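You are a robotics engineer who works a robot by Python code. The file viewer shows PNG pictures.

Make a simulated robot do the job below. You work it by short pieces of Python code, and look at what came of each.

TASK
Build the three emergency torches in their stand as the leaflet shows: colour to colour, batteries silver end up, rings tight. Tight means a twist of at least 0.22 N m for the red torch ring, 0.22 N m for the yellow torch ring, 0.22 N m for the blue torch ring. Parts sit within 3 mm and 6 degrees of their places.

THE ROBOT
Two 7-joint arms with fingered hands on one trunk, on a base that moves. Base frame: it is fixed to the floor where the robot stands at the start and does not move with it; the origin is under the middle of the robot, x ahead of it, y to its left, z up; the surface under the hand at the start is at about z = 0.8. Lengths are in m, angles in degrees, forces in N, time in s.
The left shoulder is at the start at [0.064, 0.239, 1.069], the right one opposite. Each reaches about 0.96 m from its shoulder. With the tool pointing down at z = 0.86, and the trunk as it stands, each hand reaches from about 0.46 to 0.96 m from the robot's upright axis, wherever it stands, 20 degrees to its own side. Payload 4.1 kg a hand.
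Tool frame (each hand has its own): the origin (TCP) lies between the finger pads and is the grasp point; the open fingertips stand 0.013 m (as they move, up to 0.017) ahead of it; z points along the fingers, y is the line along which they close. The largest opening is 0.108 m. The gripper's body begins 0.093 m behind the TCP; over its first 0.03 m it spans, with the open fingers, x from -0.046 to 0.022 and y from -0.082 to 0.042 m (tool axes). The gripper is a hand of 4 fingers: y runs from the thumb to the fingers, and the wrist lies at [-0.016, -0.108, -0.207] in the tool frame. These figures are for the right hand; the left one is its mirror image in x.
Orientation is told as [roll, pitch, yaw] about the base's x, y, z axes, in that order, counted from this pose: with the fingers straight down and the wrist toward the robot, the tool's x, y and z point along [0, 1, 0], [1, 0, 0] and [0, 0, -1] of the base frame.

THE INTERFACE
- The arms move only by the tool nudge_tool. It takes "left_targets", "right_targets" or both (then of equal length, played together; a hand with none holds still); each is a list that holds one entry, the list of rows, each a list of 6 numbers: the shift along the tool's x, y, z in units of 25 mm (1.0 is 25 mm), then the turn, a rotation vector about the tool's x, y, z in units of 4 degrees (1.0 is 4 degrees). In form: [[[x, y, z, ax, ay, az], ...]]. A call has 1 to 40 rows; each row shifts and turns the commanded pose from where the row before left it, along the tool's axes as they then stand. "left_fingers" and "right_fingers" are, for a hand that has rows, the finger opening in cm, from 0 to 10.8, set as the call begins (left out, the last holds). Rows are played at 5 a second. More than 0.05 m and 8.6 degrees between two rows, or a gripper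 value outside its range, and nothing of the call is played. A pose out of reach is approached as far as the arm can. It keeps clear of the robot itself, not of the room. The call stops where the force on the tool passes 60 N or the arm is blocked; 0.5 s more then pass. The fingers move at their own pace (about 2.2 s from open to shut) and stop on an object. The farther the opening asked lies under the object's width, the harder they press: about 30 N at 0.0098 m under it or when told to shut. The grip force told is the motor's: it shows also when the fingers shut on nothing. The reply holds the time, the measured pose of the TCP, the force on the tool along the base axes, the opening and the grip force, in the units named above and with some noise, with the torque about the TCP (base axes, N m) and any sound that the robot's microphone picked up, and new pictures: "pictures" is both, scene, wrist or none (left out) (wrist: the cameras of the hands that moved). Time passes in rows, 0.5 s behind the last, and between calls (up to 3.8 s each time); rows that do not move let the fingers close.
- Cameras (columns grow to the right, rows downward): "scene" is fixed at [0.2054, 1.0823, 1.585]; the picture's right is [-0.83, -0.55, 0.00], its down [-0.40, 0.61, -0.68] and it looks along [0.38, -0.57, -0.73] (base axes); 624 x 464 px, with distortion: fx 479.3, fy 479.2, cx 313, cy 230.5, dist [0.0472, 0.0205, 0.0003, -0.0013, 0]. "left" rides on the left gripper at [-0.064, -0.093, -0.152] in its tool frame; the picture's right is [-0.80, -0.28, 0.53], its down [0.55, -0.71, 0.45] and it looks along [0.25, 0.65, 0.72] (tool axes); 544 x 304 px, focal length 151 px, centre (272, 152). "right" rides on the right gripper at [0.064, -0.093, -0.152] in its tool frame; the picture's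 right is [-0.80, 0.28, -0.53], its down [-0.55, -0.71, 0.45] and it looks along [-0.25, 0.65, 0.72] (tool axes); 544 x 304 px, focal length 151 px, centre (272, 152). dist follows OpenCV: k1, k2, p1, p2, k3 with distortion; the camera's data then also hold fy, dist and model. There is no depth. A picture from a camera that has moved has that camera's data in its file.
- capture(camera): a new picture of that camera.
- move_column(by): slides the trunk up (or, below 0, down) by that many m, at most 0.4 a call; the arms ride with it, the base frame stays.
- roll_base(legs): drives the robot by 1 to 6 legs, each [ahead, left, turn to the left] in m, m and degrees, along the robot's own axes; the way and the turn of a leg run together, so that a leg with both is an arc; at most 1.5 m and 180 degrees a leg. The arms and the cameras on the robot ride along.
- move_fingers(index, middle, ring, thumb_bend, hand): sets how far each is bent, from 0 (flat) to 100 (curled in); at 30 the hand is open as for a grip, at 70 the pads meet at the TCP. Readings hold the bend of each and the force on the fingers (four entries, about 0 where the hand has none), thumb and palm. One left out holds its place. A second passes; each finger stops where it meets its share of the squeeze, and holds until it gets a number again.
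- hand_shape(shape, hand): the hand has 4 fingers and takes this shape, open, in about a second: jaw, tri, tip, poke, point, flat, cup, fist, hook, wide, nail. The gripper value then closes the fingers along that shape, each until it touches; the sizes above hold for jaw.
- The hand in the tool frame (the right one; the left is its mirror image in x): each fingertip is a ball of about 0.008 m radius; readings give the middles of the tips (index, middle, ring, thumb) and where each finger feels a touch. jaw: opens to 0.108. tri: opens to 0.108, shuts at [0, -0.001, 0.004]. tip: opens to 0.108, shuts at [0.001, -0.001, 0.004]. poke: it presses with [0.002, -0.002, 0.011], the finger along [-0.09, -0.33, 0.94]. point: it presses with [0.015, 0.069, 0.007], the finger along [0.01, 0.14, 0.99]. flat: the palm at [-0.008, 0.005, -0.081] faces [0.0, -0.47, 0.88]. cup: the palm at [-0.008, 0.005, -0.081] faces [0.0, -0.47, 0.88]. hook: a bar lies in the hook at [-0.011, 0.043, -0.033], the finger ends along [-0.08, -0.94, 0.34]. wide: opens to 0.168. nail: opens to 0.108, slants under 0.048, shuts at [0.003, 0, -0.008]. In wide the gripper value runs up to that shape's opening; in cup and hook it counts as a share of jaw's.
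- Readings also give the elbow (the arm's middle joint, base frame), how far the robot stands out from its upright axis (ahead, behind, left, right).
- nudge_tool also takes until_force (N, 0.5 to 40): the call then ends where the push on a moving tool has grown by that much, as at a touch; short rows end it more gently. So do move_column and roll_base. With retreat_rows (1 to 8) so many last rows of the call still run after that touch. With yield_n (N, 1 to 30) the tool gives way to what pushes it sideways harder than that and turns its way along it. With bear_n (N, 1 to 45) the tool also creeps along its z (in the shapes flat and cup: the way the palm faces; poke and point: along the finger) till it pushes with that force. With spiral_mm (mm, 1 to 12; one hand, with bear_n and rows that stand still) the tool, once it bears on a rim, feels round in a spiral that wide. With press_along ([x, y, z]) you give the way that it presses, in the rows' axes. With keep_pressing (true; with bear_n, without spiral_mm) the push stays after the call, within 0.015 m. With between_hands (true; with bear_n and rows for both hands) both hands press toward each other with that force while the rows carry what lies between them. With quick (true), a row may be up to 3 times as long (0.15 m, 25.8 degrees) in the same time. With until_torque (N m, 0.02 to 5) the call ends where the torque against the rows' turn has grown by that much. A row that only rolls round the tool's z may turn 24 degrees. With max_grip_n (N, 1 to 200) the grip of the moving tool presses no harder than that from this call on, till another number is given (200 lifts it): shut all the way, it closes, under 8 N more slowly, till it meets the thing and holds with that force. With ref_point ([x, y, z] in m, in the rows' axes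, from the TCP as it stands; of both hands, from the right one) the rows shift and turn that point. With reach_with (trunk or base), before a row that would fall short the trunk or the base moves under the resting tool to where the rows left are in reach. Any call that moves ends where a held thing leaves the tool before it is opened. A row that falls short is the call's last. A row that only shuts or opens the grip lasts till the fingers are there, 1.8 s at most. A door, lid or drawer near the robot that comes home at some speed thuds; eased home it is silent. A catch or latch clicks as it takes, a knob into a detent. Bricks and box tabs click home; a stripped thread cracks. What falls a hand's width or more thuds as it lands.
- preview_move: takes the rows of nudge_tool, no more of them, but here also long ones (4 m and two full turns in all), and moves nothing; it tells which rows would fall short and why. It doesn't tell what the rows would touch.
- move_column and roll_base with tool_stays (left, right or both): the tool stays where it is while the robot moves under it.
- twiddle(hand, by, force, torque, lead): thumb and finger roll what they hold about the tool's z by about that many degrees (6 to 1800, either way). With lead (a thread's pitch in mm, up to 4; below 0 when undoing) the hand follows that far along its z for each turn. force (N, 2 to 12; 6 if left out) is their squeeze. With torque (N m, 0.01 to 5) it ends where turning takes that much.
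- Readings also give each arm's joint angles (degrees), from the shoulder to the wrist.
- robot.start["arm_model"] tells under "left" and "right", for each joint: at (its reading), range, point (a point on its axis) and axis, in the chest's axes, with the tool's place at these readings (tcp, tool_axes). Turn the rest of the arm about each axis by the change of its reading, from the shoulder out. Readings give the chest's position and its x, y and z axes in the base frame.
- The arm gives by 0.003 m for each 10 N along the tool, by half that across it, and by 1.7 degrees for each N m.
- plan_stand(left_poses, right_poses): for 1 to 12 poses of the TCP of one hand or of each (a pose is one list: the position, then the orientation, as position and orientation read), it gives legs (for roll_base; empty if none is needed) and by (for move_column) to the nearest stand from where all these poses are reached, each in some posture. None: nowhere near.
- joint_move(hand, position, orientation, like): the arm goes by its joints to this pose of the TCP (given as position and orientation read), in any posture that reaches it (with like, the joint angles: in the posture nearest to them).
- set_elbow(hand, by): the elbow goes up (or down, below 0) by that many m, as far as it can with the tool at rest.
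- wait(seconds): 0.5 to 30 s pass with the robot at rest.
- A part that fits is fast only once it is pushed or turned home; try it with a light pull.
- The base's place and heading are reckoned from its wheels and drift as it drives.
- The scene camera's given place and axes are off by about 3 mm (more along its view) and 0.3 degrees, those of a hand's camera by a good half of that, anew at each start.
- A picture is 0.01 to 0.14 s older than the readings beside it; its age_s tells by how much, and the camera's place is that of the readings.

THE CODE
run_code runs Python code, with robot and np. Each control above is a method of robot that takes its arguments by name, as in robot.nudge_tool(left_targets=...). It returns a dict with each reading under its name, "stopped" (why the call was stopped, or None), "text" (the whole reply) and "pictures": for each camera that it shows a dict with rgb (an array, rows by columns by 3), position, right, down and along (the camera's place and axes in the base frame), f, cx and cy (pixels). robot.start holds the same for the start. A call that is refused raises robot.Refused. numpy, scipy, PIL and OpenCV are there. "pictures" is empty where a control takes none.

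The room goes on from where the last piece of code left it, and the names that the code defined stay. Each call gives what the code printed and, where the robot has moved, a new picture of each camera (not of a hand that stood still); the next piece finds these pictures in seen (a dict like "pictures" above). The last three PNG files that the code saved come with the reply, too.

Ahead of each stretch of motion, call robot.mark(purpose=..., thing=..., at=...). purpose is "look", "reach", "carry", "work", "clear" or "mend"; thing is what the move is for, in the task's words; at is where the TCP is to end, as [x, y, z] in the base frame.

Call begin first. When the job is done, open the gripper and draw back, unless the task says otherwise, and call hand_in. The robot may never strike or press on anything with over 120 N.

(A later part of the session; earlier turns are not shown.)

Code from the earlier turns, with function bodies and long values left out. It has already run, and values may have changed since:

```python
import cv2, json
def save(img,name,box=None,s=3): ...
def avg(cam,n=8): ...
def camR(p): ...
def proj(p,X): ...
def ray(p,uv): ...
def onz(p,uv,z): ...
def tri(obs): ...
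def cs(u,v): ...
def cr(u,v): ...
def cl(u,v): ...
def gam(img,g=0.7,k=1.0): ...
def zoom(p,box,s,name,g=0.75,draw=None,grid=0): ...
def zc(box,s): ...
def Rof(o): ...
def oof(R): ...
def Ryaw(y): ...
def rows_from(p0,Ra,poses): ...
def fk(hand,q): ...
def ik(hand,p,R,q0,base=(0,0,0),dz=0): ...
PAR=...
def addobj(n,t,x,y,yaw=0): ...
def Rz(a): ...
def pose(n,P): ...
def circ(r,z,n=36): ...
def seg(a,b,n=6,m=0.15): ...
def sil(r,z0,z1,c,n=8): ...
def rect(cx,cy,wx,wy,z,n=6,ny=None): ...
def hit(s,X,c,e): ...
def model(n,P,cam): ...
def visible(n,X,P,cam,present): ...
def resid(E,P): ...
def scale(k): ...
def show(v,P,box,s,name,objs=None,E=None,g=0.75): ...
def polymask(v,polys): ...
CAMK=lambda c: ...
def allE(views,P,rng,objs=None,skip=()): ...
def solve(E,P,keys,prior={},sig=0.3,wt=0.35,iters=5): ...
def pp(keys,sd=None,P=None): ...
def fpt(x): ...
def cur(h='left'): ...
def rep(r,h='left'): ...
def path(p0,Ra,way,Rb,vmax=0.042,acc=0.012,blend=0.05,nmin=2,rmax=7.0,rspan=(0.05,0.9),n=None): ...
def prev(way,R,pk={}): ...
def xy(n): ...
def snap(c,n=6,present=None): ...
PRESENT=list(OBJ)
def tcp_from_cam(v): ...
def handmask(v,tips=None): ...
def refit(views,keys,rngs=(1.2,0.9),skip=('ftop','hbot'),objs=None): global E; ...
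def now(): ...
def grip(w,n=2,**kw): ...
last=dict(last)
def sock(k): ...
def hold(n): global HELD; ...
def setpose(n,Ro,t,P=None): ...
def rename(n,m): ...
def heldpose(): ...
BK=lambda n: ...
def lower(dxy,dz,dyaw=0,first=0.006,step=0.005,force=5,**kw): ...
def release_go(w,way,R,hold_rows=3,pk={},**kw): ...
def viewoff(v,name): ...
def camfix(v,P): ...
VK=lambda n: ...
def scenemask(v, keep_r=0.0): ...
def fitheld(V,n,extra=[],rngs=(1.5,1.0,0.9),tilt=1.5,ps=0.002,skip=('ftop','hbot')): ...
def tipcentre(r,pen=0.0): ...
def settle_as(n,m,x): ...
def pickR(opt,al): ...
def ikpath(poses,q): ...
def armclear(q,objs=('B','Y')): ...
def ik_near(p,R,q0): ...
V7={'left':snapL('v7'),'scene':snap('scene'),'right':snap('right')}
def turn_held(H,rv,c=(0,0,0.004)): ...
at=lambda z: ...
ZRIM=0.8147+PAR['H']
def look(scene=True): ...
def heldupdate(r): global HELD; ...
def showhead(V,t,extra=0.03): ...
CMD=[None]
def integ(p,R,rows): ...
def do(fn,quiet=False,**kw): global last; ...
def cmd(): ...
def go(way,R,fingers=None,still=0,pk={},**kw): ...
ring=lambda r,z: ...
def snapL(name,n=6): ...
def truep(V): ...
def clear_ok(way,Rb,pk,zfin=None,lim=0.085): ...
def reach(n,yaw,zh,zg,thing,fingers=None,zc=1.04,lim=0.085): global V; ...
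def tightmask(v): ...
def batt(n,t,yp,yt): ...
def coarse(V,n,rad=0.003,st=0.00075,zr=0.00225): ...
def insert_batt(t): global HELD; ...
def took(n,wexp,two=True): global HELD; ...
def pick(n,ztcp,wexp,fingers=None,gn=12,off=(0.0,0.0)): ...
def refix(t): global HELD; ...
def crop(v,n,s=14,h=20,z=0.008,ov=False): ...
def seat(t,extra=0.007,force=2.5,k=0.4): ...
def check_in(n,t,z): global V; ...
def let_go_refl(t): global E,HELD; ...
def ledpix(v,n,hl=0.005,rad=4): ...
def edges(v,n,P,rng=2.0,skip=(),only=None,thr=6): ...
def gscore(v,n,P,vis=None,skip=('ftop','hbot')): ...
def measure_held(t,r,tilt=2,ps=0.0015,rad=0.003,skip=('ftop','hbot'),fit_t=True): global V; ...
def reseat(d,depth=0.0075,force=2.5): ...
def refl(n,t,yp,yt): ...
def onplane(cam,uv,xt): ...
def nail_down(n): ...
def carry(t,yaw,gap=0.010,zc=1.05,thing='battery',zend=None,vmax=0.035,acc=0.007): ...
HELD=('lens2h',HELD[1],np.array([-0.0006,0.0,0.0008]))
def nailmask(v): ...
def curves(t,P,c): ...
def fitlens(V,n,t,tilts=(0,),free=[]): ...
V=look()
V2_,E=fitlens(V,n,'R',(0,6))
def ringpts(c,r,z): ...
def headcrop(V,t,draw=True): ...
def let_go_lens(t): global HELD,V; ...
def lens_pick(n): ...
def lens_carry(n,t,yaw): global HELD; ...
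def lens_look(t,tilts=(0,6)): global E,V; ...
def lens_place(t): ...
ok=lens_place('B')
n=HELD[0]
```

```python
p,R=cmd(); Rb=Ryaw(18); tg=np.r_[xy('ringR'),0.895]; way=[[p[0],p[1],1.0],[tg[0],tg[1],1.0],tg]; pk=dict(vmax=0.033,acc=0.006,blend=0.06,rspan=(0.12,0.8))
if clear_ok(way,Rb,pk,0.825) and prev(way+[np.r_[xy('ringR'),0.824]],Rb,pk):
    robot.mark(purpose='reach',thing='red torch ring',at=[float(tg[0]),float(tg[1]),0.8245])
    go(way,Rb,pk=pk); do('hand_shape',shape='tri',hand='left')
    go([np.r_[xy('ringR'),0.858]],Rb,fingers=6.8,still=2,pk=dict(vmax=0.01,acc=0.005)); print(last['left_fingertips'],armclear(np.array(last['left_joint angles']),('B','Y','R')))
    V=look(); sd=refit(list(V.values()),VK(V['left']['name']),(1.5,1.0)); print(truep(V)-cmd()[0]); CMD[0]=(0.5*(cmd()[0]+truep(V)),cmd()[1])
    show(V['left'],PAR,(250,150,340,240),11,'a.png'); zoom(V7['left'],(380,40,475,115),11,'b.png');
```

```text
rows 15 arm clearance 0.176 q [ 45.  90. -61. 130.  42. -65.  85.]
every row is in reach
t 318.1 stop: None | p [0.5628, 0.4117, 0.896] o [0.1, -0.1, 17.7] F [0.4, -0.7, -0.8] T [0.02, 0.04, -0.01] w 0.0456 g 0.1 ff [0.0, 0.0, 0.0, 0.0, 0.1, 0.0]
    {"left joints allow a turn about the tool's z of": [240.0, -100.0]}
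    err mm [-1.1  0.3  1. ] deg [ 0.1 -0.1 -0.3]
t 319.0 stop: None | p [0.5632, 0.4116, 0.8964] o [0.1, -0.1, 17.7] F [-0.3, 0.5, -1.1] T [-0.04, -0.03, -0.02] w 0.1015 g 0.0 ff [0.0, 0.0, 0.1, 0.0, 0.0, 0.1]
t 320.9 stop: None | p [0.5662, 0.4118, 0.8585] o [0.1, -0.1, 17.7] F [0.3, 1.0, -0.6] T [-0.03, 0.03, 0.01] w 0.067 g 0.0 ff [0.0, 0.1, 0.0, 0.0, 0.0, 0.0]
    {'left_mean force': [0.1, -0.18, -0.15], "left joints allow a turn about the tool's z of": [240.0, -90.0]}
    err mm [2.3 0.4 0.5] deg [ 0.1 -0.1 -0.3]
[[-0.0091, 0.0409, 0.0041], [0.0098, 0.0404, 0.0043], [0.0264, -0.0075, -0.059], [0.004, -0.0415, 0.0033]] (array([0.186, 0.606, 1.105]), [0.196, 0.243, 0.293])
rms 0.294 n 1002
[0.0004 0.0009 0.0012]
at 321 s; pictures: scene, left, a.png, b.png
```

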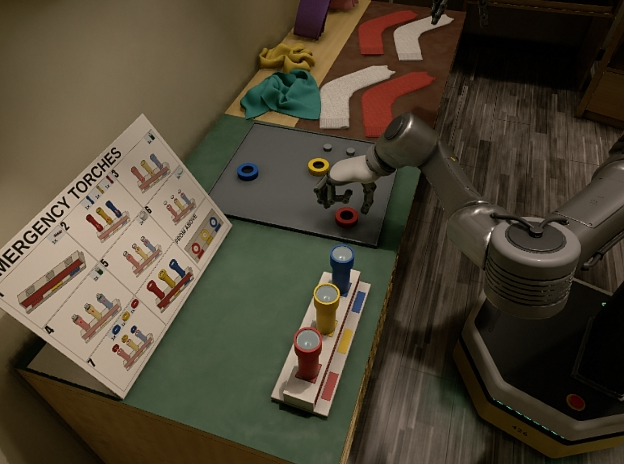

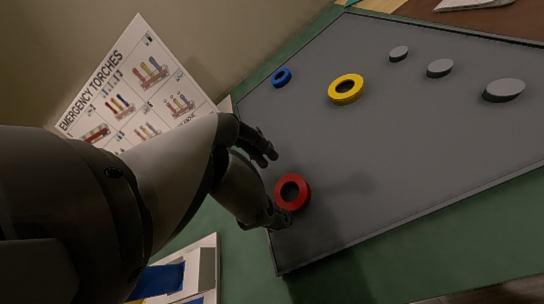

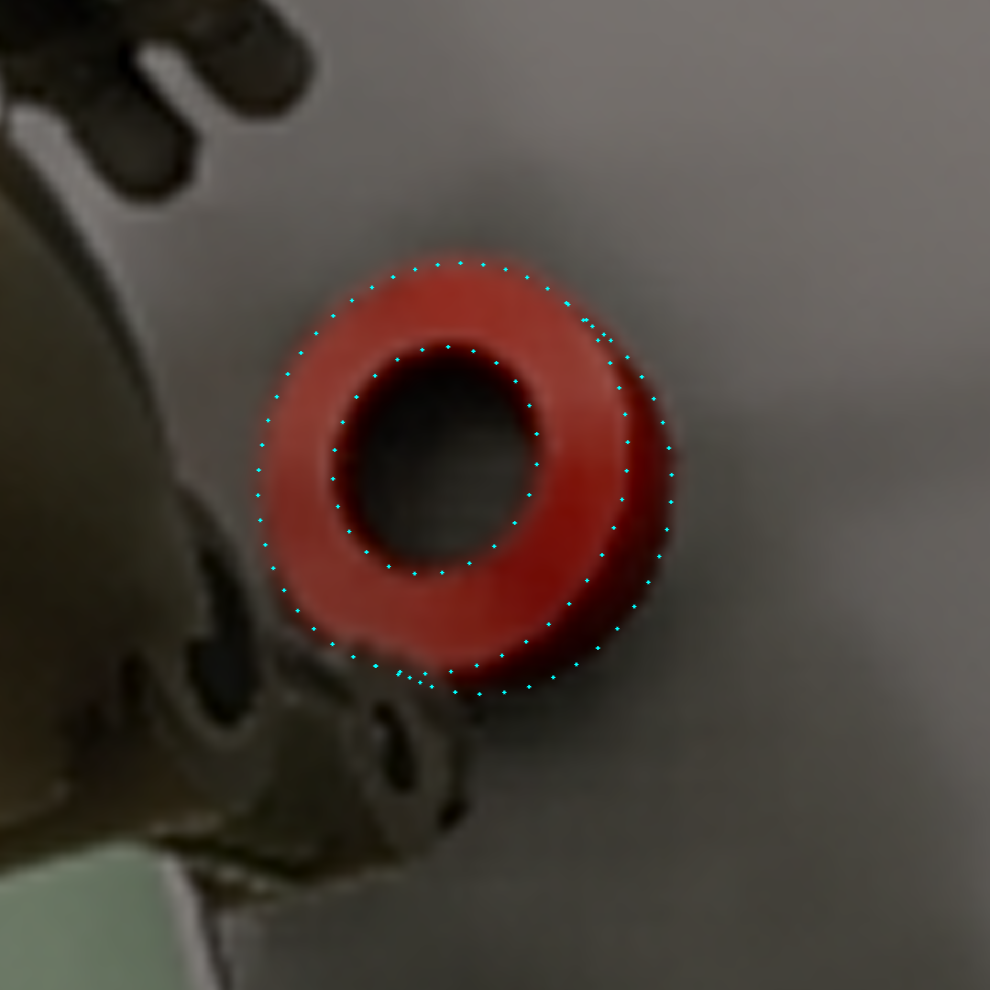

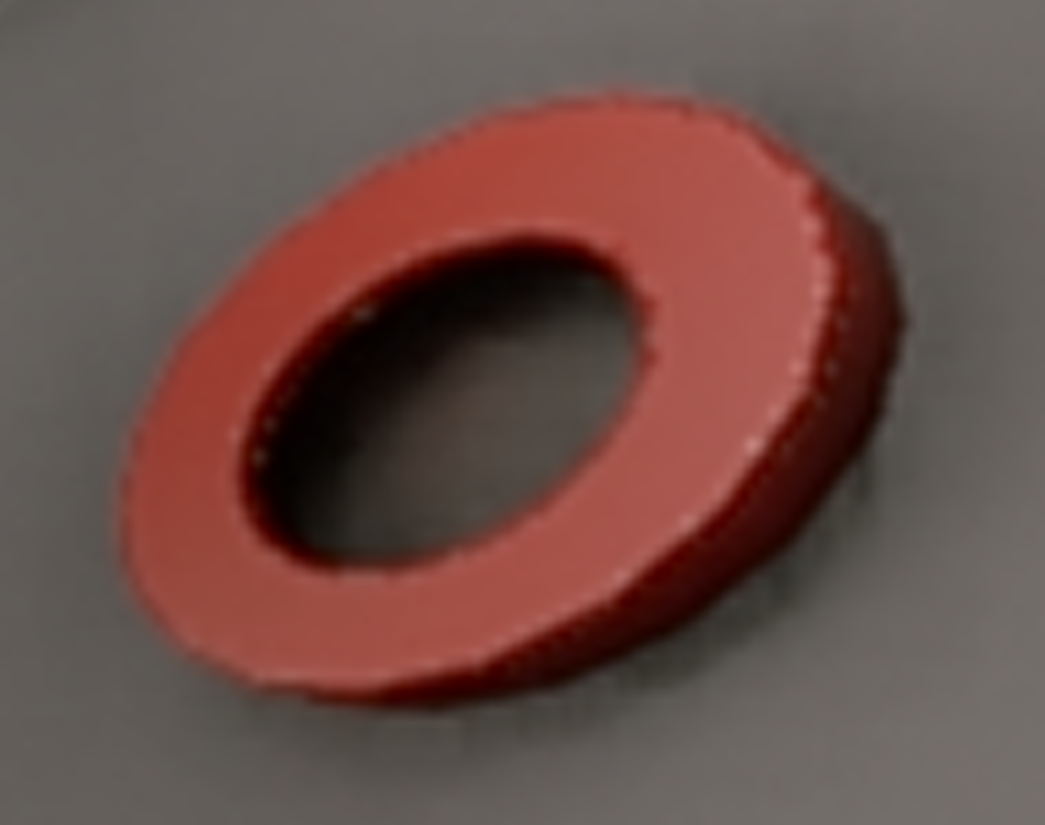

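```python
PAR['ro']=0.0259
def ringmask(v):
    tips=np.array(last['left_fingertips']); p,R=tcp_from_cam(v); uv=proj(camfix(v,PAR),tips@R.T+p)
    m=np.zeros(v['rgb'].shape[:2],np.uint8); d=uv[3]-np.array([284.,211.])
    cv2.fillPoly(m,[np.int32([(0,115),(120,145),(215,108),(240,112),(262,135),(278,152),(uv[0][0]+4,uv[0][1]-2),(uv[0][0]-4,uv[0][1]-1),(uv[1][0],uv[1][1]-2),(257,168),(264,185),np.array((270,196))+d*0.5,np.array((274,202))+d,np.array((286,203))+d,np.array((292,212))+d,np.array((289,224))+d,(258,231),(240,230),(208,196),(190,225),(150,280),(140,304),(0,304)])],1)
    v['mask']=m>0
def ring_look(t,r=0.0257,rad=0.003,held=True,tilt=1.5):
    global V
    n=HELD[0]
    if held: heldupdate(r)
    V=look(); name=V['left']['name']; ringmask(V['left']); refit(list(V.values()),VK(name),(1.5,1.0),objs=[m for m in PRESENT if m!=n])
    if held:
        for k in 'xyz': PAR[n+'.'+k]+=truep(V)['xyz'.index(k)]-cur()[0]['xyz'.index(k)]
    coarse(V,n,rad); fitheld(V,n,extra=[t+'.x',t+'.y'],rngs=(1.0,0.9),tilt=tilt,ps=0.0015); showhead(V,t)
    print('offset',((xy(n)-xy(t))*1000).round(2),'bottom above rim',round((PAR[n+'.z']-ZRIM)*1000,2))
if pick('ringR',0.8243,0.0514,gn=18) and carry('R',50,gap=0.006,zc=1.01,thing='red torch ring',zend=0.95):
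    print(last['left_joint angles']); ring_look('R')
```

```text
t 322.4 stop: None | p [0.5638, 0.4099, 0.8238] o [0.2, 0.0, 18.1] F [-0.8, -0.5, 0.6] T [0.0, -0.01, -0.01] w 0.0681 g 0.1 ff [0.1, 0.0, 0.0, 0.1, 0.0, 0.0]
    {"left joints allow a turn about the tool's z of": [240.0, -90.0]}
    err mm [-0.1 -1.5 -0.5] deg [0.2 0.1 0.1]
t 324.5 stop: None | p [0.5638, 0.4099, 0.8235] o [0.2, -0.1, 18.2] F [1.1, -0.3, -0.1] T [0.03, -0.02, 0.03] w 0.0428 g 17.8 ff [9.3, 8.1, 0.1, 0.1, 17.9, 0.1]
    {'left_mean force': [0.01, 0.02, -0.09], 'left_touch': [[-0.008, 0.0238, 0.0046], [0.0073, 0.0237, 0.0034], None, [0.0033, -0.0263, 0.0029]], "left joints allow a turn about the tool's z of": [240.0, -90.0]}
    err mm [-0.  -1.  -0.7] deg [ 0.2 -0.1  0.2]
tips [[-0.0098, 0.029, 0.004], [0.0096, 0.0292, 0.0037], [0.0272, -0.0061, -0.0693], [0.0028, -0.0312, 0.0033]] centre [ 0.0002 -0.0003  0.031 ]
every row is in reach
t 329.6 stop: None | p [0.4223, 0.7769, 0.9604] o [-0.1, 0.0, 49.9] F [0.6, -0.9, 0.0] T [-0.02, 0.03, -0.02] w 0.0419 g 18.3 ff [10.3, 8.9, 0.0, 0.1, 17.5, 0.1]
    {'left_mean force': [0.43, -0.24, -0.11], 'left_touch': [[-0.0067, 0.0248, 0.004], [0.0073, 0.0238, 0.0039], None, [0.0029, -0.0264, 0.0027]], "left joints allow a turn about the tool's z of": [120.0, -90.0]}
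    err mm [ 0.3  1.9 -2.4] deg [-0.1 -0.1 -0.1]
[44.1, 125.3, -68.4, 105.7, 80.2, -42.4, 62.6]
tip centre [-0.0005 -0.0005  0.0309]
rms 0.295 n 551
coarse [(325, [0.7, -0.0, -1.5]), (324, [0.7, -0.0, -2.2]), (323, [0.7, -0.0, -0.7])] at 0: 315
pred ringRh.x=423.77, ringRh.y=776.55, ringRh.z=947.29, ringRh.ax=-0.27, ringRh.ay=-0.17
rms 0.29 n 646
ringRh.x=423.88±0.35, ringRh.y=776.58±0.55, ringRh.z=947.77±0.73, ringRh.ax=0.15±1.11, ringRh.ay=-0.40±1.17, v54.x=0.17±0.24, v54.y=-0.54±0.23, v54.z=0.74±0.36, v54.rx=-0.02±0.06, v54.ry=0.03±0.05, v54.rz=-0.02±0.05, R.x=421.53±0.33, R.y=774.84±0.43
offset [2.35 1.74] bottom above rim 4.03
at 330 s; pictures: scene, left, a.png, b.png
```

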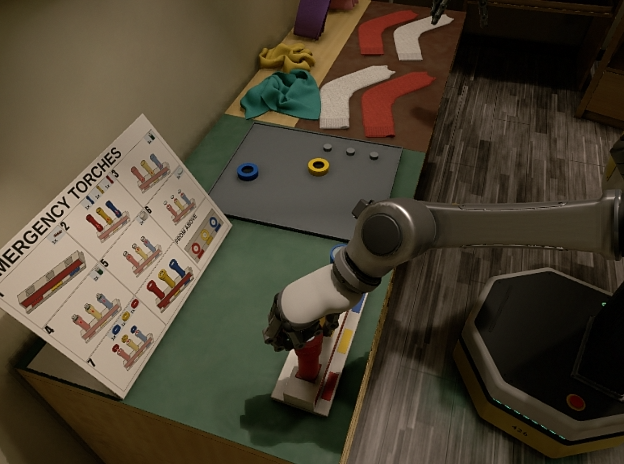

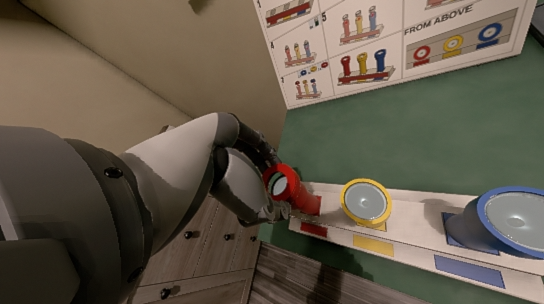

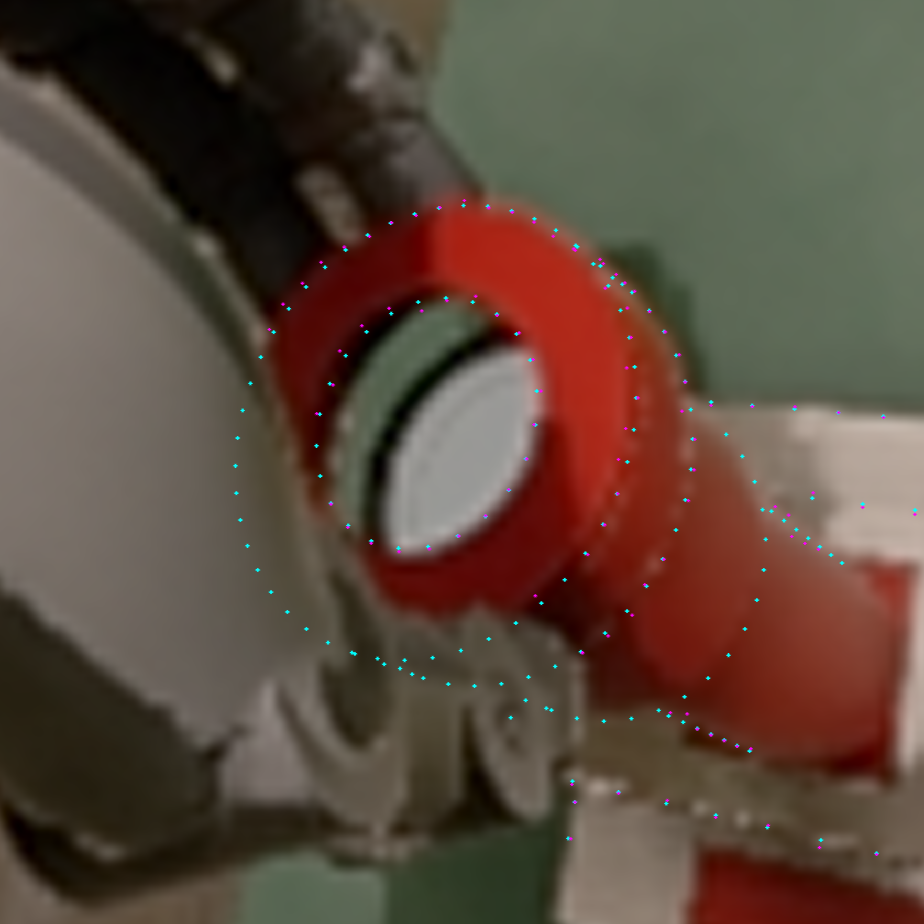

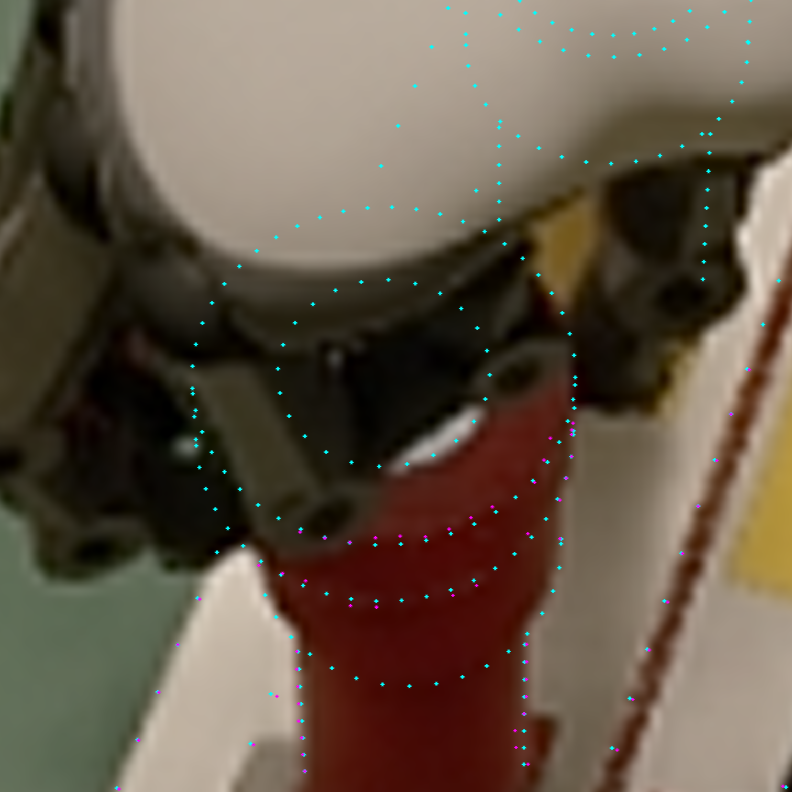

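```python
def ring_place(t,force=3):
    n=HELD[0]
    for it in range(3):
        d=xy(t)-xy(n); gap=PAR[n+'.z']-ZRIM; p,R=cur()
        if np.linalg.norm(d)<0.0013: break
        dz=-max(gap-0.0025,0); do('nudge_tool',left_targets=[rows_from(p,R,[(p+np.r_[d,dz]*f,R) for f in(0.4,0.8,1)])+[[0.]*6]])
        ring_look(t,rad=0.00225)
    d=xy(t)-xy(n); gap=PAR[n+'.z']-ZRIM; p,R=cur()
    if np.linalg.norm(d)>0.0016: return False
    zs=np.linspace(0,-gap-0.014,int((gap+0.014)/0.002)+2)[1:]
    do('nudge_tool',left_targets=[rows_from(p,R,[(p+np.r_[d,z],R) for z in zs])],until_force=force)
    ring_look(t,rad=0.0015); return True
print(ring_place('R'))
```

```text
t 330.9 stop: None | p [0.4193, 0.7744, 0.9604] o [-0.1, 0.0, 50.0] F [0.3, 0.8, -0.9] T [-0.02, 0.0, 0.0] w 0.0425 g 18.0 ff [10.0, 8.9, 0.0, 0.0, 17.2, 0.0]
    {'left_touch': [[-0.0069, 0.0255, 0.0046], [0.0076, 0.0235, 0.0038], None, [0.003, -0.0258, 0.0033]], "left joints allow a turn about the tool's z of": [120.0, -150.0]}
    err mm [-0.4  0.6 -0.2] deg [-0.  -0.1  0. ]
tip centre [-0.0005 -0.0005  0.0309]
rms 0.29 n 550
coarse [(324, [0.8, -0.7, -0.7]), (322, [0.8, 0.0, -1.5]), (321, [1.5, 0.0, -1.5])] at 0: 309
pred ringRh.x=420.98, ringRh.y=772.90, ringRh.z=947.41, ringRh.ax=-0.27, ringRh.ay=-0.17
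rms 0.288 n 632
ringRh.x=421.16±0.38, ringRh.y=773.47±0.62, ringRh.z=947.48±0.83, ringRh.ax=0.06±1.14, ringRh.ay=-0.41±1.17, v55.x=0.23±0.24, v55.y=-0.37±0.23, v55.z=0.38±0.36, v55.rx=-0.02±0.06, v55.ry=0.03±0.05, v55.rz=-0.03±0.05, R.x=421.39±0.32, R.y=774.87±0.43
offset [-0.23 -1.4 ] bottom above rim 3.74
t 332.2 stop: None | p [0.4201, 0.7746, 0.9589] o [-0.1, 0.0, 50.0] F [-0.2, -0.7, 0.3] T [0.01, 0.02, 0.02] w 0.0422 g 18.2 ff [10.0, 8.8, 0.0, 0.1, 16.9, 0.0]
    {'left_touch': [[-0.0066, 0.0245, 0.0044], [0.0064, 0.024, 0.0045], None, [0.0028, -0.0261, 0.0026]], "left joints allow a turn about the tool's z of": [120.0, -150.0]}
    err mm [ 0.3 -0.8 -0.4] deg [-0. -0.  0.]
tip centre [-0.0003 -0.0004  0.0309]
rms 0.301 n 546
coarse [(341, [1.5, 0.0, -2.2]), (339, [1.5, 0.0, -1.5]), (338, [1.5, -0.7, -1.5])] at 0: 317
pred ringRh.x=422.30, ringRh.y=774.52, ringRh.z=944.74, ringRh.ax=-0.27, ringRh.ay=-0.17
rms 0.3 n 647
ringRh.x=422.01±0.33, ringRh.y=774.47±0.55, ringRh.z=945.48±0.75, ringRh.ax=0.07±1.08, ringRh.ay=-0.24±1.17, v56.x=0.11±0.24, v56.y=-0.65±0.23, v56.z=0.77±0.37, v56.rx=-0.04±0.06, v56.ry=0.03±0.05, v56.rz=-0.03±0.05, R.x=421.44±0.32, R.y=774.88±0.43
offset [ 0.57 -0.42] bottom above rim 1.73
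t 333.5 stop: stopped in row 4 (left hand): the force on the tool changed by as much as was asked; the commanded pose now lies on the row's line, as far along as the tool got | p [0.4201, 0.7746, 0.9562] o [-0.1, 0.0, 50.0] F [-0.1, -0.4, -0.2] T [-0.01, -0.03, 0.01] w 0.0425 g 17.7 ff [10.3, 8.8, 0.0, 0.0, 17.1, 0.0]
    {'left_touch': [[-0.0075, 0.0235, 0.0041], [0.0067, 0.0245, 0.004], None, [0.0029, -0.0263, 0.003]], "left joints allow a turn about the tool's z of": [120.0, -150.0]}
tip centre [-0.0003 -0.0004  0.0309]
rms 0.292 n 545
coarse [(361, [0.8, 0.8, -2.2]), (355, [0.8, 0.8, -1.5]), (350, [0.8, 0.0, -1.5])] at 0: 338
pred ringRh.x=420.79, ringRh.y=775.34, ringRh.z=940.98, ringRh.ax=-0.27, ringRh.ay=-0.17
rms 0.295 n 638
ringRh.x=421.14±0.34, ringRh.y=775.29±0.53, ringRh.z=941.32±0.71, ringRh.ax=0.10±1.12, ringRh.ay=-0.65±1.18, v57.x=-0.05±0.24, v57.y=-0.12±0.22, v57.z=0.39±0.36, v57.rx=-0.01±0.06, v57.ry=0.02±0.05, v57.rz=-0.03±0.05, R.x=421.42±0.29, R.y=774.89±0.42
offset [-0.28  0.4 ] bottom above rim -2.43
True
at 334 s; pictures: scene, left, a.png, b.png
```

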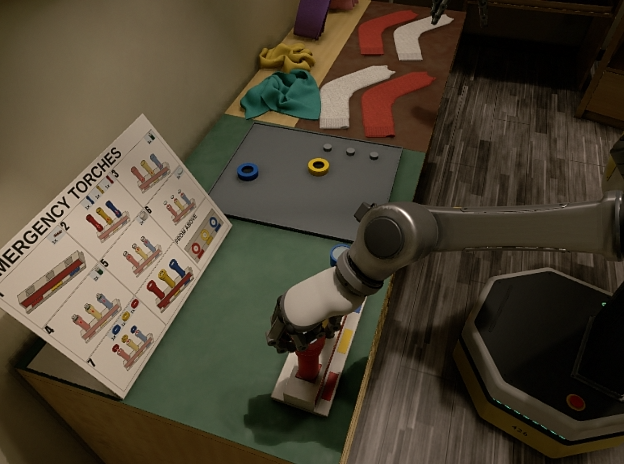

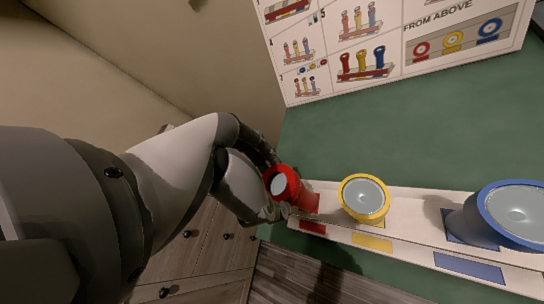

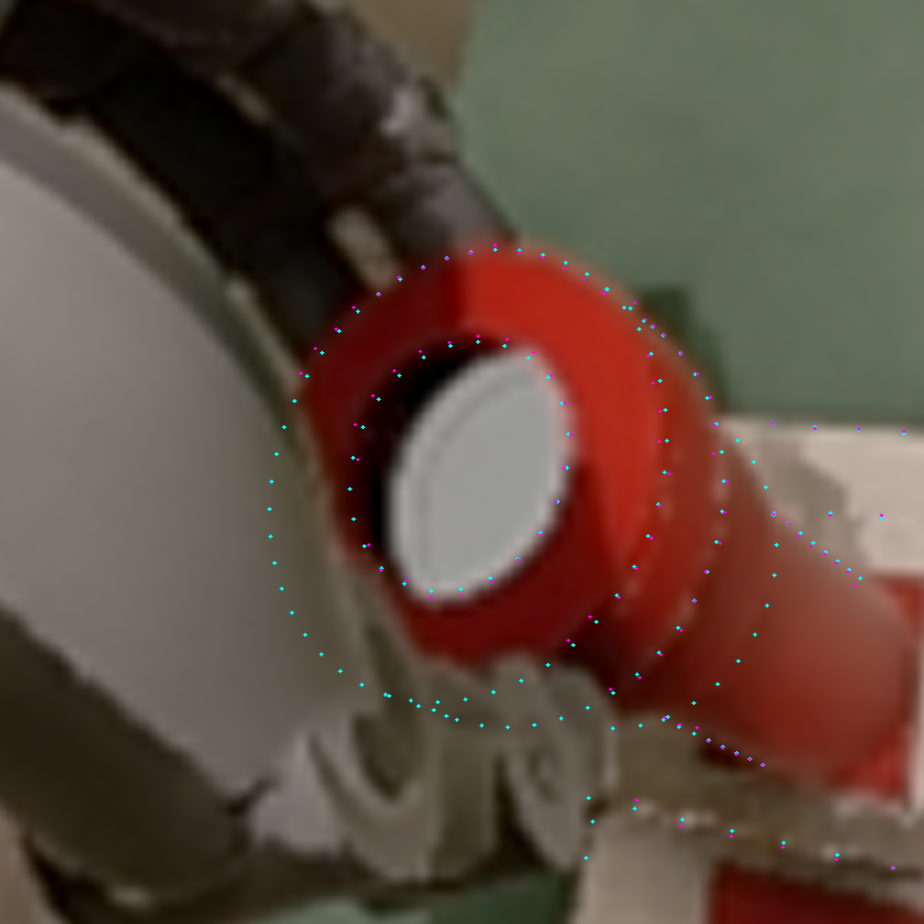

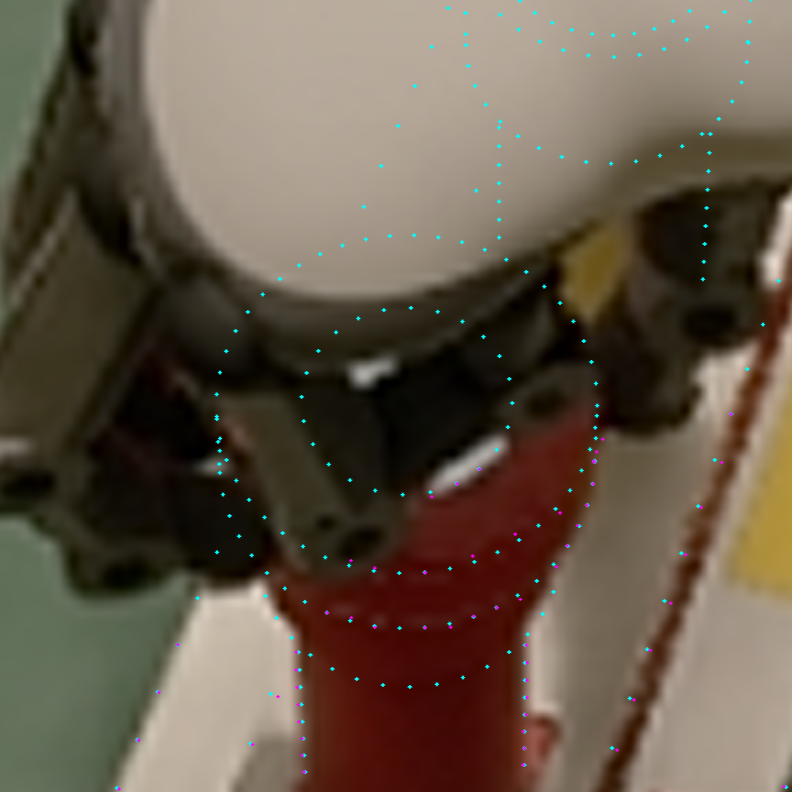

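```python
def turn(deg,step=12,bear=4,tq=0.15,ref=None,**kw):
    n=int(np.ceil(abs(deg)/step)); w=np.ones(n+1); w[0]=w[-1]=0.5; w*=deg/w.sum()
    rows=[[0.,0,0,0,0,float(a/4)] for a in w]
    if bear: kw['bear_n']=bear
    if tq: kw['until_torque']=tq
    if ref is not None: kw['ref_point']=[float(v) for v in ref]
    return do('nudge_tool',left_targets=[rows],**kw)
pv=robot.preview_move(left_targets=[[[0,0,0,0,0,2.75]]*10]); print(pv['text'])
p=cur()[0]; robot.mark(purpose='work',thing='red torch ring',at=[float(p[0]),float(p[1]),0.947])
turn(110,step=11,bear=4,tq=0.15); print(last['text'].split('right_position')[0][-700:]); print([l for l in last['text'].split('\n') if not l.startswith(('left_','right_'))])
```

```text
every row is in reach
left fingertips at the last pose, as now bent (base frame): [[0.425, 0.746, 0.951], [0.442, 0.757, 0.951], [0.44, 0.793, 1.026], [0.406, 0.804, 0.952]]
t 336.7 stop: None | p [0.4203, 0.7748, 0.9499] o [0.4, -0.6, -60.2] F [1.1, -1.2, 3.7] T [-0.07, -0.03, 0.06] w 0.0424 g 17.8 ff [9.8, 10.6, 0.0, 0.0, 17.2, 0.0]
    {'left_touch': [[-0.0073, 0.0238, 0.0036], [0.0071, 0.0244, 0.0038], None, [0.0022, -0.0257, 0.0025]], "left joints allow a turn about the tool's z of": [10.0, -260.0]}
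time: 336.7
left_position: [0.4203, 0.7748, 0.9499]
left_orientation: [0.4, -0.6, -60.2]
left_force: [1.1, -1.2, 3.7]
left_wrist_torque: [-0.07, -0.03, 0.06]
left_grip_width: 0.0424
left_gripper_force: 17.8
left_shape: tri
left_bend: [55.0, 55.0, 100.0, 55.0]
left_finger forces: [9.8, 10.6, 0.0, 0.0, 17.2, 0.0]
left_fingertips: [[-0.0084, 0.0294, 0.0042], [0.0107, 0.0285, 0.0038], [0.0269, -0.003, -0.0708], [0.0028, -0.0312, 0.0033]]
left_touch: [[-0.0073, 0.0238, 0.0036], [0.0071, 0.0244, 0.0038], -, [0.0022, -0.0257, 0.0025]]
left_joint angles: [68.9, 98.5, -77.1, 42.1, 144.5, -98.6, -96.6]
left_elbow: [0.1761, 0.6001, 1.1681]

['time: 336.7', "left joints allow a turn about the tool's z of: [10.0, -260.0]", 'trunk travel left (down, up): [-0.575, 0.365]', 'robot x, y, heading: [-0.002, 0.0026, 0.2]', 'stands out: [0.664, 0.289, 0.94, 0.576]', 'chest position: [0.0033, 0.0024, 1.0694]', 'chest axes: [[1.0, -0.0001, -0.0032], [0.0001, 1.0, -0.0011], [0.0032, 0.0011, 1.0]]']
at 337 s; pictures: scene, left
```

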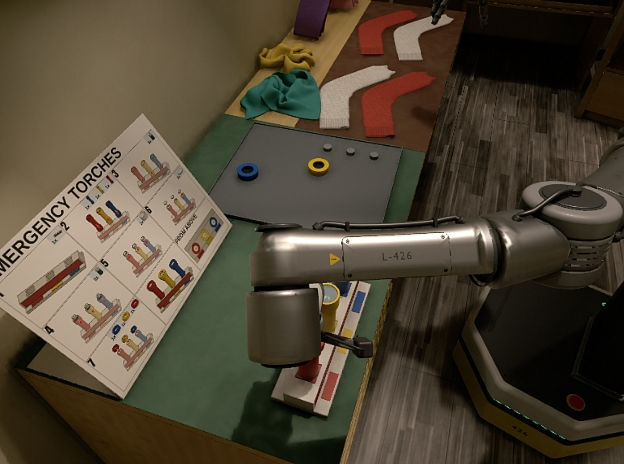

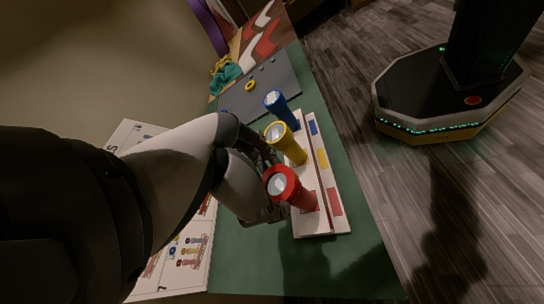

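```python
def swing_back(t,yaw_to,ztcp,w=6.4,step=20):
    p,R=cur(); y0=oof(R)[2]; deg=yaw_to-y0; n=int(np.ceil(deg/step)); wts=np.ones(n+1); wts[0]=wts[-1]=0.5; f=np.cumsum(wts)/wts.sum()
    # the first short rows level the tool and centre it; the rest only roll it
    Ra=Ryaw(y0); c=np.r_[xy(t),ztcp]
    rows=[[0.]*6]*2+rows_from(p,R,[(c,Ra)])+[[0.,0,0,0,0,float(-deg*a/wts.sum()/4)] for a in wts]
    return do('nudge_tool',left_targets=[rows],left_fingers=w)
def ring_height(n,t):
    global V,E
    V=look(); name=V['left']['name']; refit(list(V.values()),VK(name),(1.5,1.0),objs=[m for m in PRESENT if m!=n])
    ringmask(V['left']); PAR[n+'.x'],PAR[n+'.y']=xy(t); PAR[n+'.ax']=PAR[n+'.ay']=0.
    z0=PAR[n+'.z']; vs=[gscore(v,n,PAR)[1] for v in V.values()]
    zz=z0+np.arange(-0.006,0.0031,0.0005); PAR[n+'.z']=float(zz[np.argmax([sum(gscore(v,n,dict(PAR,**{n+'.z':z}),m)[0] for v,m in zip(V.values(),vs)) for z in zz])])
    fitheld(V,n,rngs=(1,0.9),tilt=2,ps=0.001); showhead(V,t); top=PAR[n+'.z']+PAR['hg']; print('ring top above rim mm',round((top-ZRIM)*1000,2),'offset',((xy(n)-xy(t))*1000).round(1)); return top
nR=HELD[0]; heldpose(); PAR[nR+'.z']-=0.0015
swing_back('R',85,0.949); print(last['left_joint angles']); HELD=None
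ring_height(nR,'R')
```

```text
t 341.1 stop: None | p [0.4202, 0.7752, 0.9467] o [0.5, -0.2, 85.3] F [-1.1, 0.3, 0.9] T [0.0, -0.03, 0.0] w 0.0637 g 0.1 ff [0.1, 0.1, 0.0, 0.1, 0.0, 0.0]
    {"left joints allow a turn about the tool's z of": [160.0, -110.0]}
    err mm [-1.2  0.3 -2.3] deg [0.2 0.5 0.3]
[38.7, 118.1, -59.0, 106.2, 71.4, -70.0, 100.5]
rms 0.265 n 456
pred ringRh.x=421.42, ringRh.y=774.89, ringRh.z=935.81, ringRh.ax=0.00, ringRh.ay=0.00
rms 0.283 n 526
ringRh.x=421.44±0.39, ringRh.y=775.26±0.57, ringRh.z=936.31±0.74, ringRh.ax=0.49±1.20, ringRh.ay=-0.63±1.32, v58.x=0.59±0.26, v58.y=-0.08±0.22, v58.z=-0.03±0.48, v58.rx=-0.01±0.07, v58.ry=-0.00±0.06, v58.rz=0.01±0.06
ring top above rim mm 7.5 offset [0.  0.4]
at 341 s; pictures: scene, left, a.png, b.png
```

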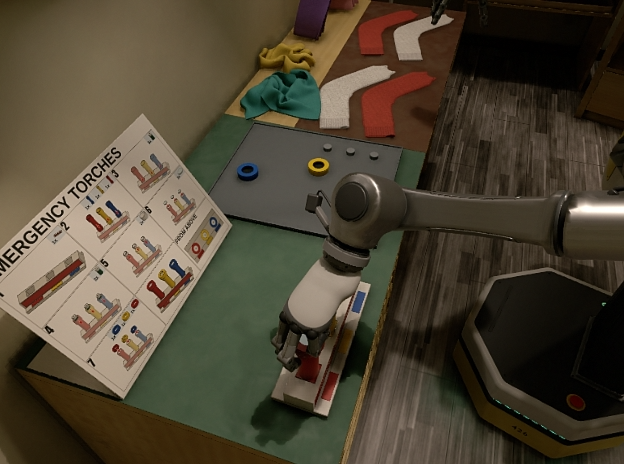

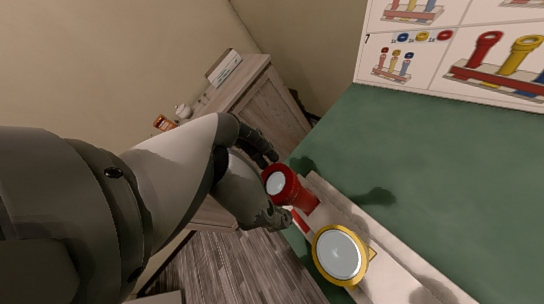

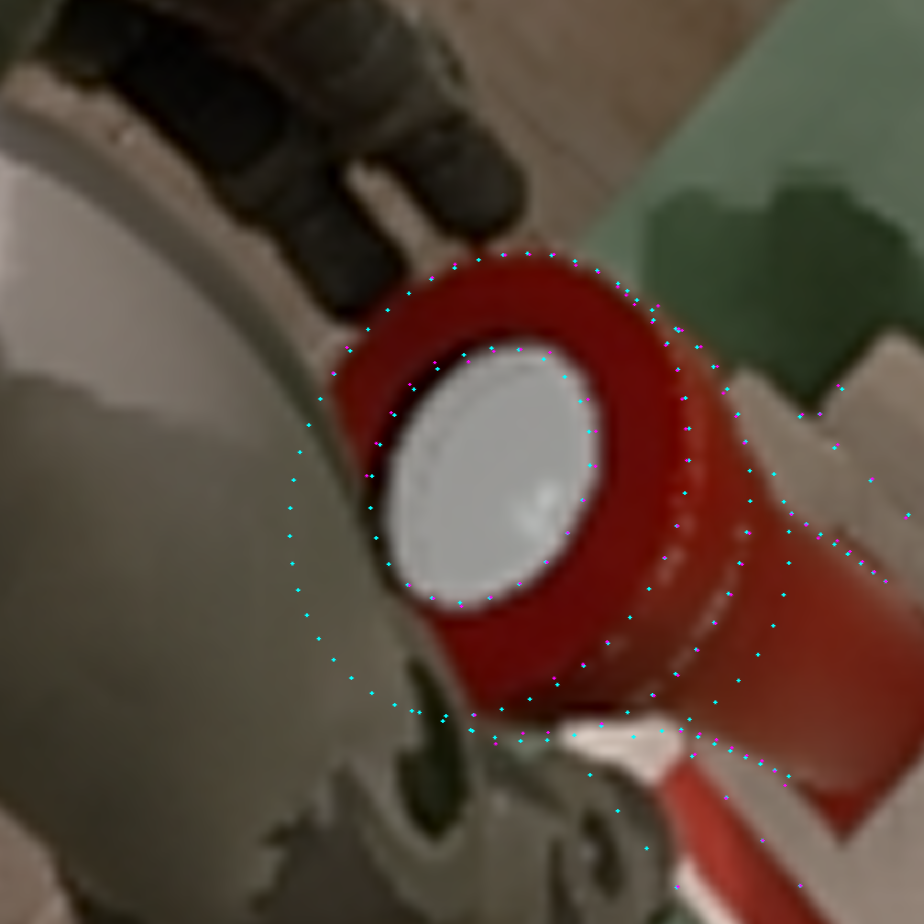

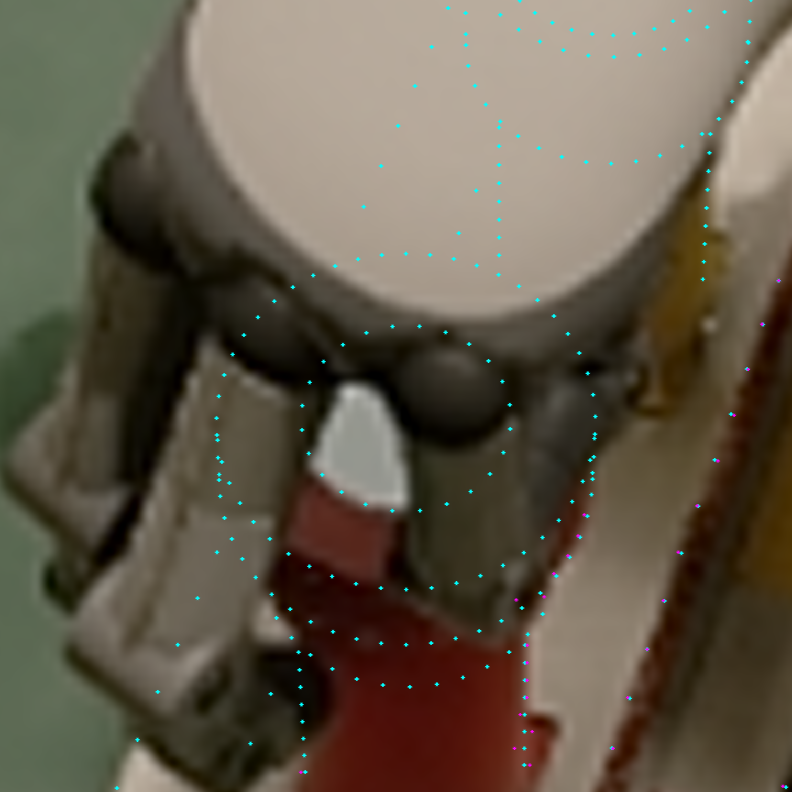

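```python
import inspect
robot.mark(purpose='work',thing='red torch ring',at=[float(xy('R')[0]),float(xy('R')[1]),0.946])
grip(0,n=3,max_grip_n=25)
print(last['left_finger forces'],last['left_grip_width'])
turn(145,step=14,bear=4,tq=0.15)
print(last['text'])
```

```text
t 342.8 stop: None | p [0.4205, 0.7752, 0.9465] o [0.5, -0.2, 85.0] F [0.8, -0.3, 0.0] T [-0.05, -0.02, -0.01] w 0.0406 g 24.7 ff [10.5, 11.9, 0.0, 0.0, 23.0, 0.1]
    {'left_mean force': [-0.1, 0.1, 0.03], 'left_touch': [[-0.0079, 0.0228, 0.0041], [0.0096, 0.0231, 0.0042], None, [0.0034, -0.0264, 0.0025]], "left joints allow a turn about the tool's z of": [160.0, -110.0]}
    err mm [-0.6  0.2 -1.8] deg [ 0.2  0.3 -0.1]
[10.5, 11.9, 0.0, 0.0, 23.0, 0.1] 0.0406
t 345.7 stop: None | p [0.4205, 0.7759, 0.9453] o [0.1, 0.2, -59.6] F [1.4, -1.9, 4.1] T [-0.12, -0.15, -0.01] w 0.0388 g 25.5 ff [11.7, 15.1, 0.0, 0.0, 23.7, 0.0]
    {'left_touch': [[-0.0084, 0.0248, 0.004], [0.0089, 0.0244, 0.0038], None, [0.0033, -0.0258, 0.0029]], "left joints allow a turn about the tool's z of": [10.0, -260.0]}
time: 345.7
left_position: [0.4205, 0.7759, 0.9453]
left_orientation: [0.1, 0.2, -59.6]
left_force: [1.4, -1.9, 4.1]
left_wrist_torque: [-0.12, -0.15, -0.01]
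left_grip_width: 0.0388
left_gripper_force: 25.5
left_shape: tri
left_bend: [55.0, 55.0, 100.0, 55.0]
left_finger forces: [11.7, 15.1, 0.0, 0.0, 23.7, 0.0]
left_fingertips: [[-0.0101, 0.0275, 0.0044], [0.0091, 0.0285, 0.0042], [0.0264, -0.005, -0.0709], [0.0026, -0.0306, 0.0029]]
left_touch: [[-0.0084, 0.0248, 0.004], [0.0089, 0.0244, 0.0038], -, [0.0033, -0.0258, 0.0029]]
left_joint angles: [65.3, 98.8, -72.9, 43.7, 142.9, -97.5, -95.3]
left_elbow: [0.1728, 0.6001, 1.1677]
right_position: [0.5804, -0.158, 1.0379]
right_orientation: [-0.1, -0.2, 15.1]
right_force: [0.3, 0.1, 0.0]
right_wrist_torque: [-0.02, 0.05, -0.02]
right_grip_width: 0.1076
right_gripper_force: 0.0
right_shape: jaw
right_bend: [30.0, 30.0, 30.0, 30.0]
right_finger forces: [0.1, 0.0, 0.0, 0.1, 0.0, 0.0]
right_fingertips: [[0.0092, 0.0611, 0.004], [-0.0099, 0.0619, 0.0035], [-0.0277, 0.0624, 0.0003], [-0.0071, -0.0605, 0.0018]]
right_joint angles: [85.1, 68.2, -53.2, 108.7, -99.7, 80.9, -134.1]
right_elbow: [0.3504, -0.5057, 1.1713]
left joints allow a turn about the tool's z of: [10.0, -260.0]
trunk travel left (down, up): [-0.575, 0.365]
robot x, y, heading: [-0.002, 0.0026, 0.2]
stands out: [0.664, 0.289, 0.937, 0.576]
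chest position: [0.0041, -0.0002, 1.0702]
chest axes: [[1.0, 0.0001, -0.0034], [-0.0001, 1.0, -0.0008], [0.0034, 0.0008, 1.0]]
at 346 s; pictures: scene, left
```

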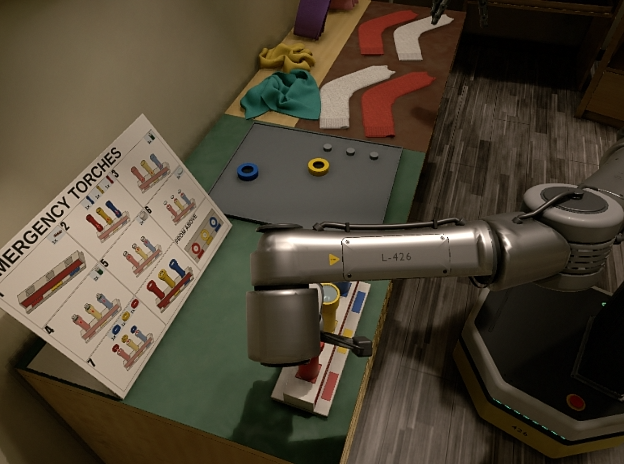

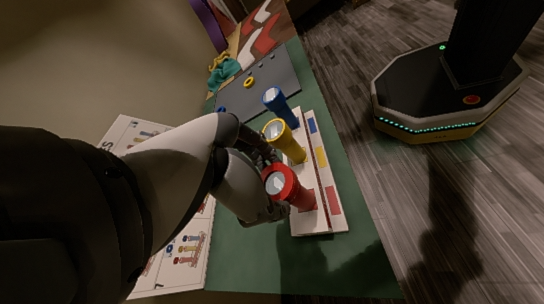

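```python
q=np.array(last['left_joint angles'])
for y in range(-60,151,15):
    q=ik_near(np.r_[xy('R'),0.945],Ryaw(y),q); print(y,np.round(q,0),armclear(q,('B','Y','R')))
top=ring_height('ringRh','R')
```

```text
-60 [ 66.  97. -73.  41. 142. -99. -96.] (array([0.182, 0.599, 1.16 ]), [0.291, 0.247, 0.216])
-45 [ 64. 104. -75.  53. 146. -85. -82.] (array([0.136, 0.603, 1.178]), [0.312, 0.26, 0.22])
-30 [ 62. 111. -76.  65. 147. -70. -68.] (array([0.099, 0.601, 1.195]), [0.319, 0.261, 0.22])
-15 [ 60. 116. -76.  75. 143. -57. -52.] (array([0.069, 0.596, 1.211]), [0.312, 0.255, 0.22])
0 [ 55. 120. -74.  85. 134. -45. -31.] (array([0.048, 0.588, 1.226]), [0.299, 0.248, 0.22])
15 [ 47. 123. -70.  94. 120. -35.  -4.] (array([0.037, 0.579, 1.243]), [0.284, 0.239, 0.22])
30 [ 39. 125. -67. 101. 100. -31.  29.] (array([0.036, 0.571, 1.257]), [0.268, 0.23, 0.22])
45 [ 37. 125. -66. 105.  82. -36.  58.] (array([0.038, 0.57 , 1.259]), [0.251, 0.222, 0.22])
60 [ 36. 124. -63. 107.  74. -46.  78.] (array([0.046, 0.574, 1.254]), [0.236, 0.214, 0.22])
75 [ 36. 121. -59. 106.  72. -60.  92.] (array([0.059, 0.582, 1.24 ]), [0.223, 0.208, 0.22])
90 [ 37. 116. -56. 104.  72. -74. 104.] (array([0.077, 0.592, 1.22 ]), [0.214, 0.205, 0.22])
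105 [ 40. 111. -54. 100.  73. -88. 114.] (array([0.099, 0.601, 1.196]), [0.209, 0.204, 0.22])
120 [  43.  105.  -52.   95.   74. -100.  123.] (array([0.125, 0.606, 1.172]), [0.209, 0.204, 0.22])
135 [  47.  100.  -52.   88.   76. -111.  133.] (array([0.152, 0.607, 1.151]), [0.211, 0.204, 0.217])
150 [  62.   97.  -68.   80.   83. -115.  144.] (array([0.18 , 0.601, 1.155]), [0.214, 0.204, 0.215])
rms 0.293 n 674
pred ringRh.x=421.42, ringRh.y=774.89, ringRh.z=933.31, ringRh.ax=0.00, ringRh.ay=0.00
rms 0.299 n 736
ringRh.x=421.87±0.59, ringRh.y=775.36±0.54, ringRh.z=933.30±0.87, ringRh.ax=0.28±1.50, ringRh.ay=1.14±1.39, v59.x=1.17±0.32, v59.y=-0.14±0.32, v59.z=1.03±0.38, v59.rx=-0.01±0.05, v59.ry=-0.03±0.06, v59.rz=0.00±0.05
ring top above rim mm 4.5 offset [0.5 0.5]
at 346 s; pictures: a.png, b.png
```

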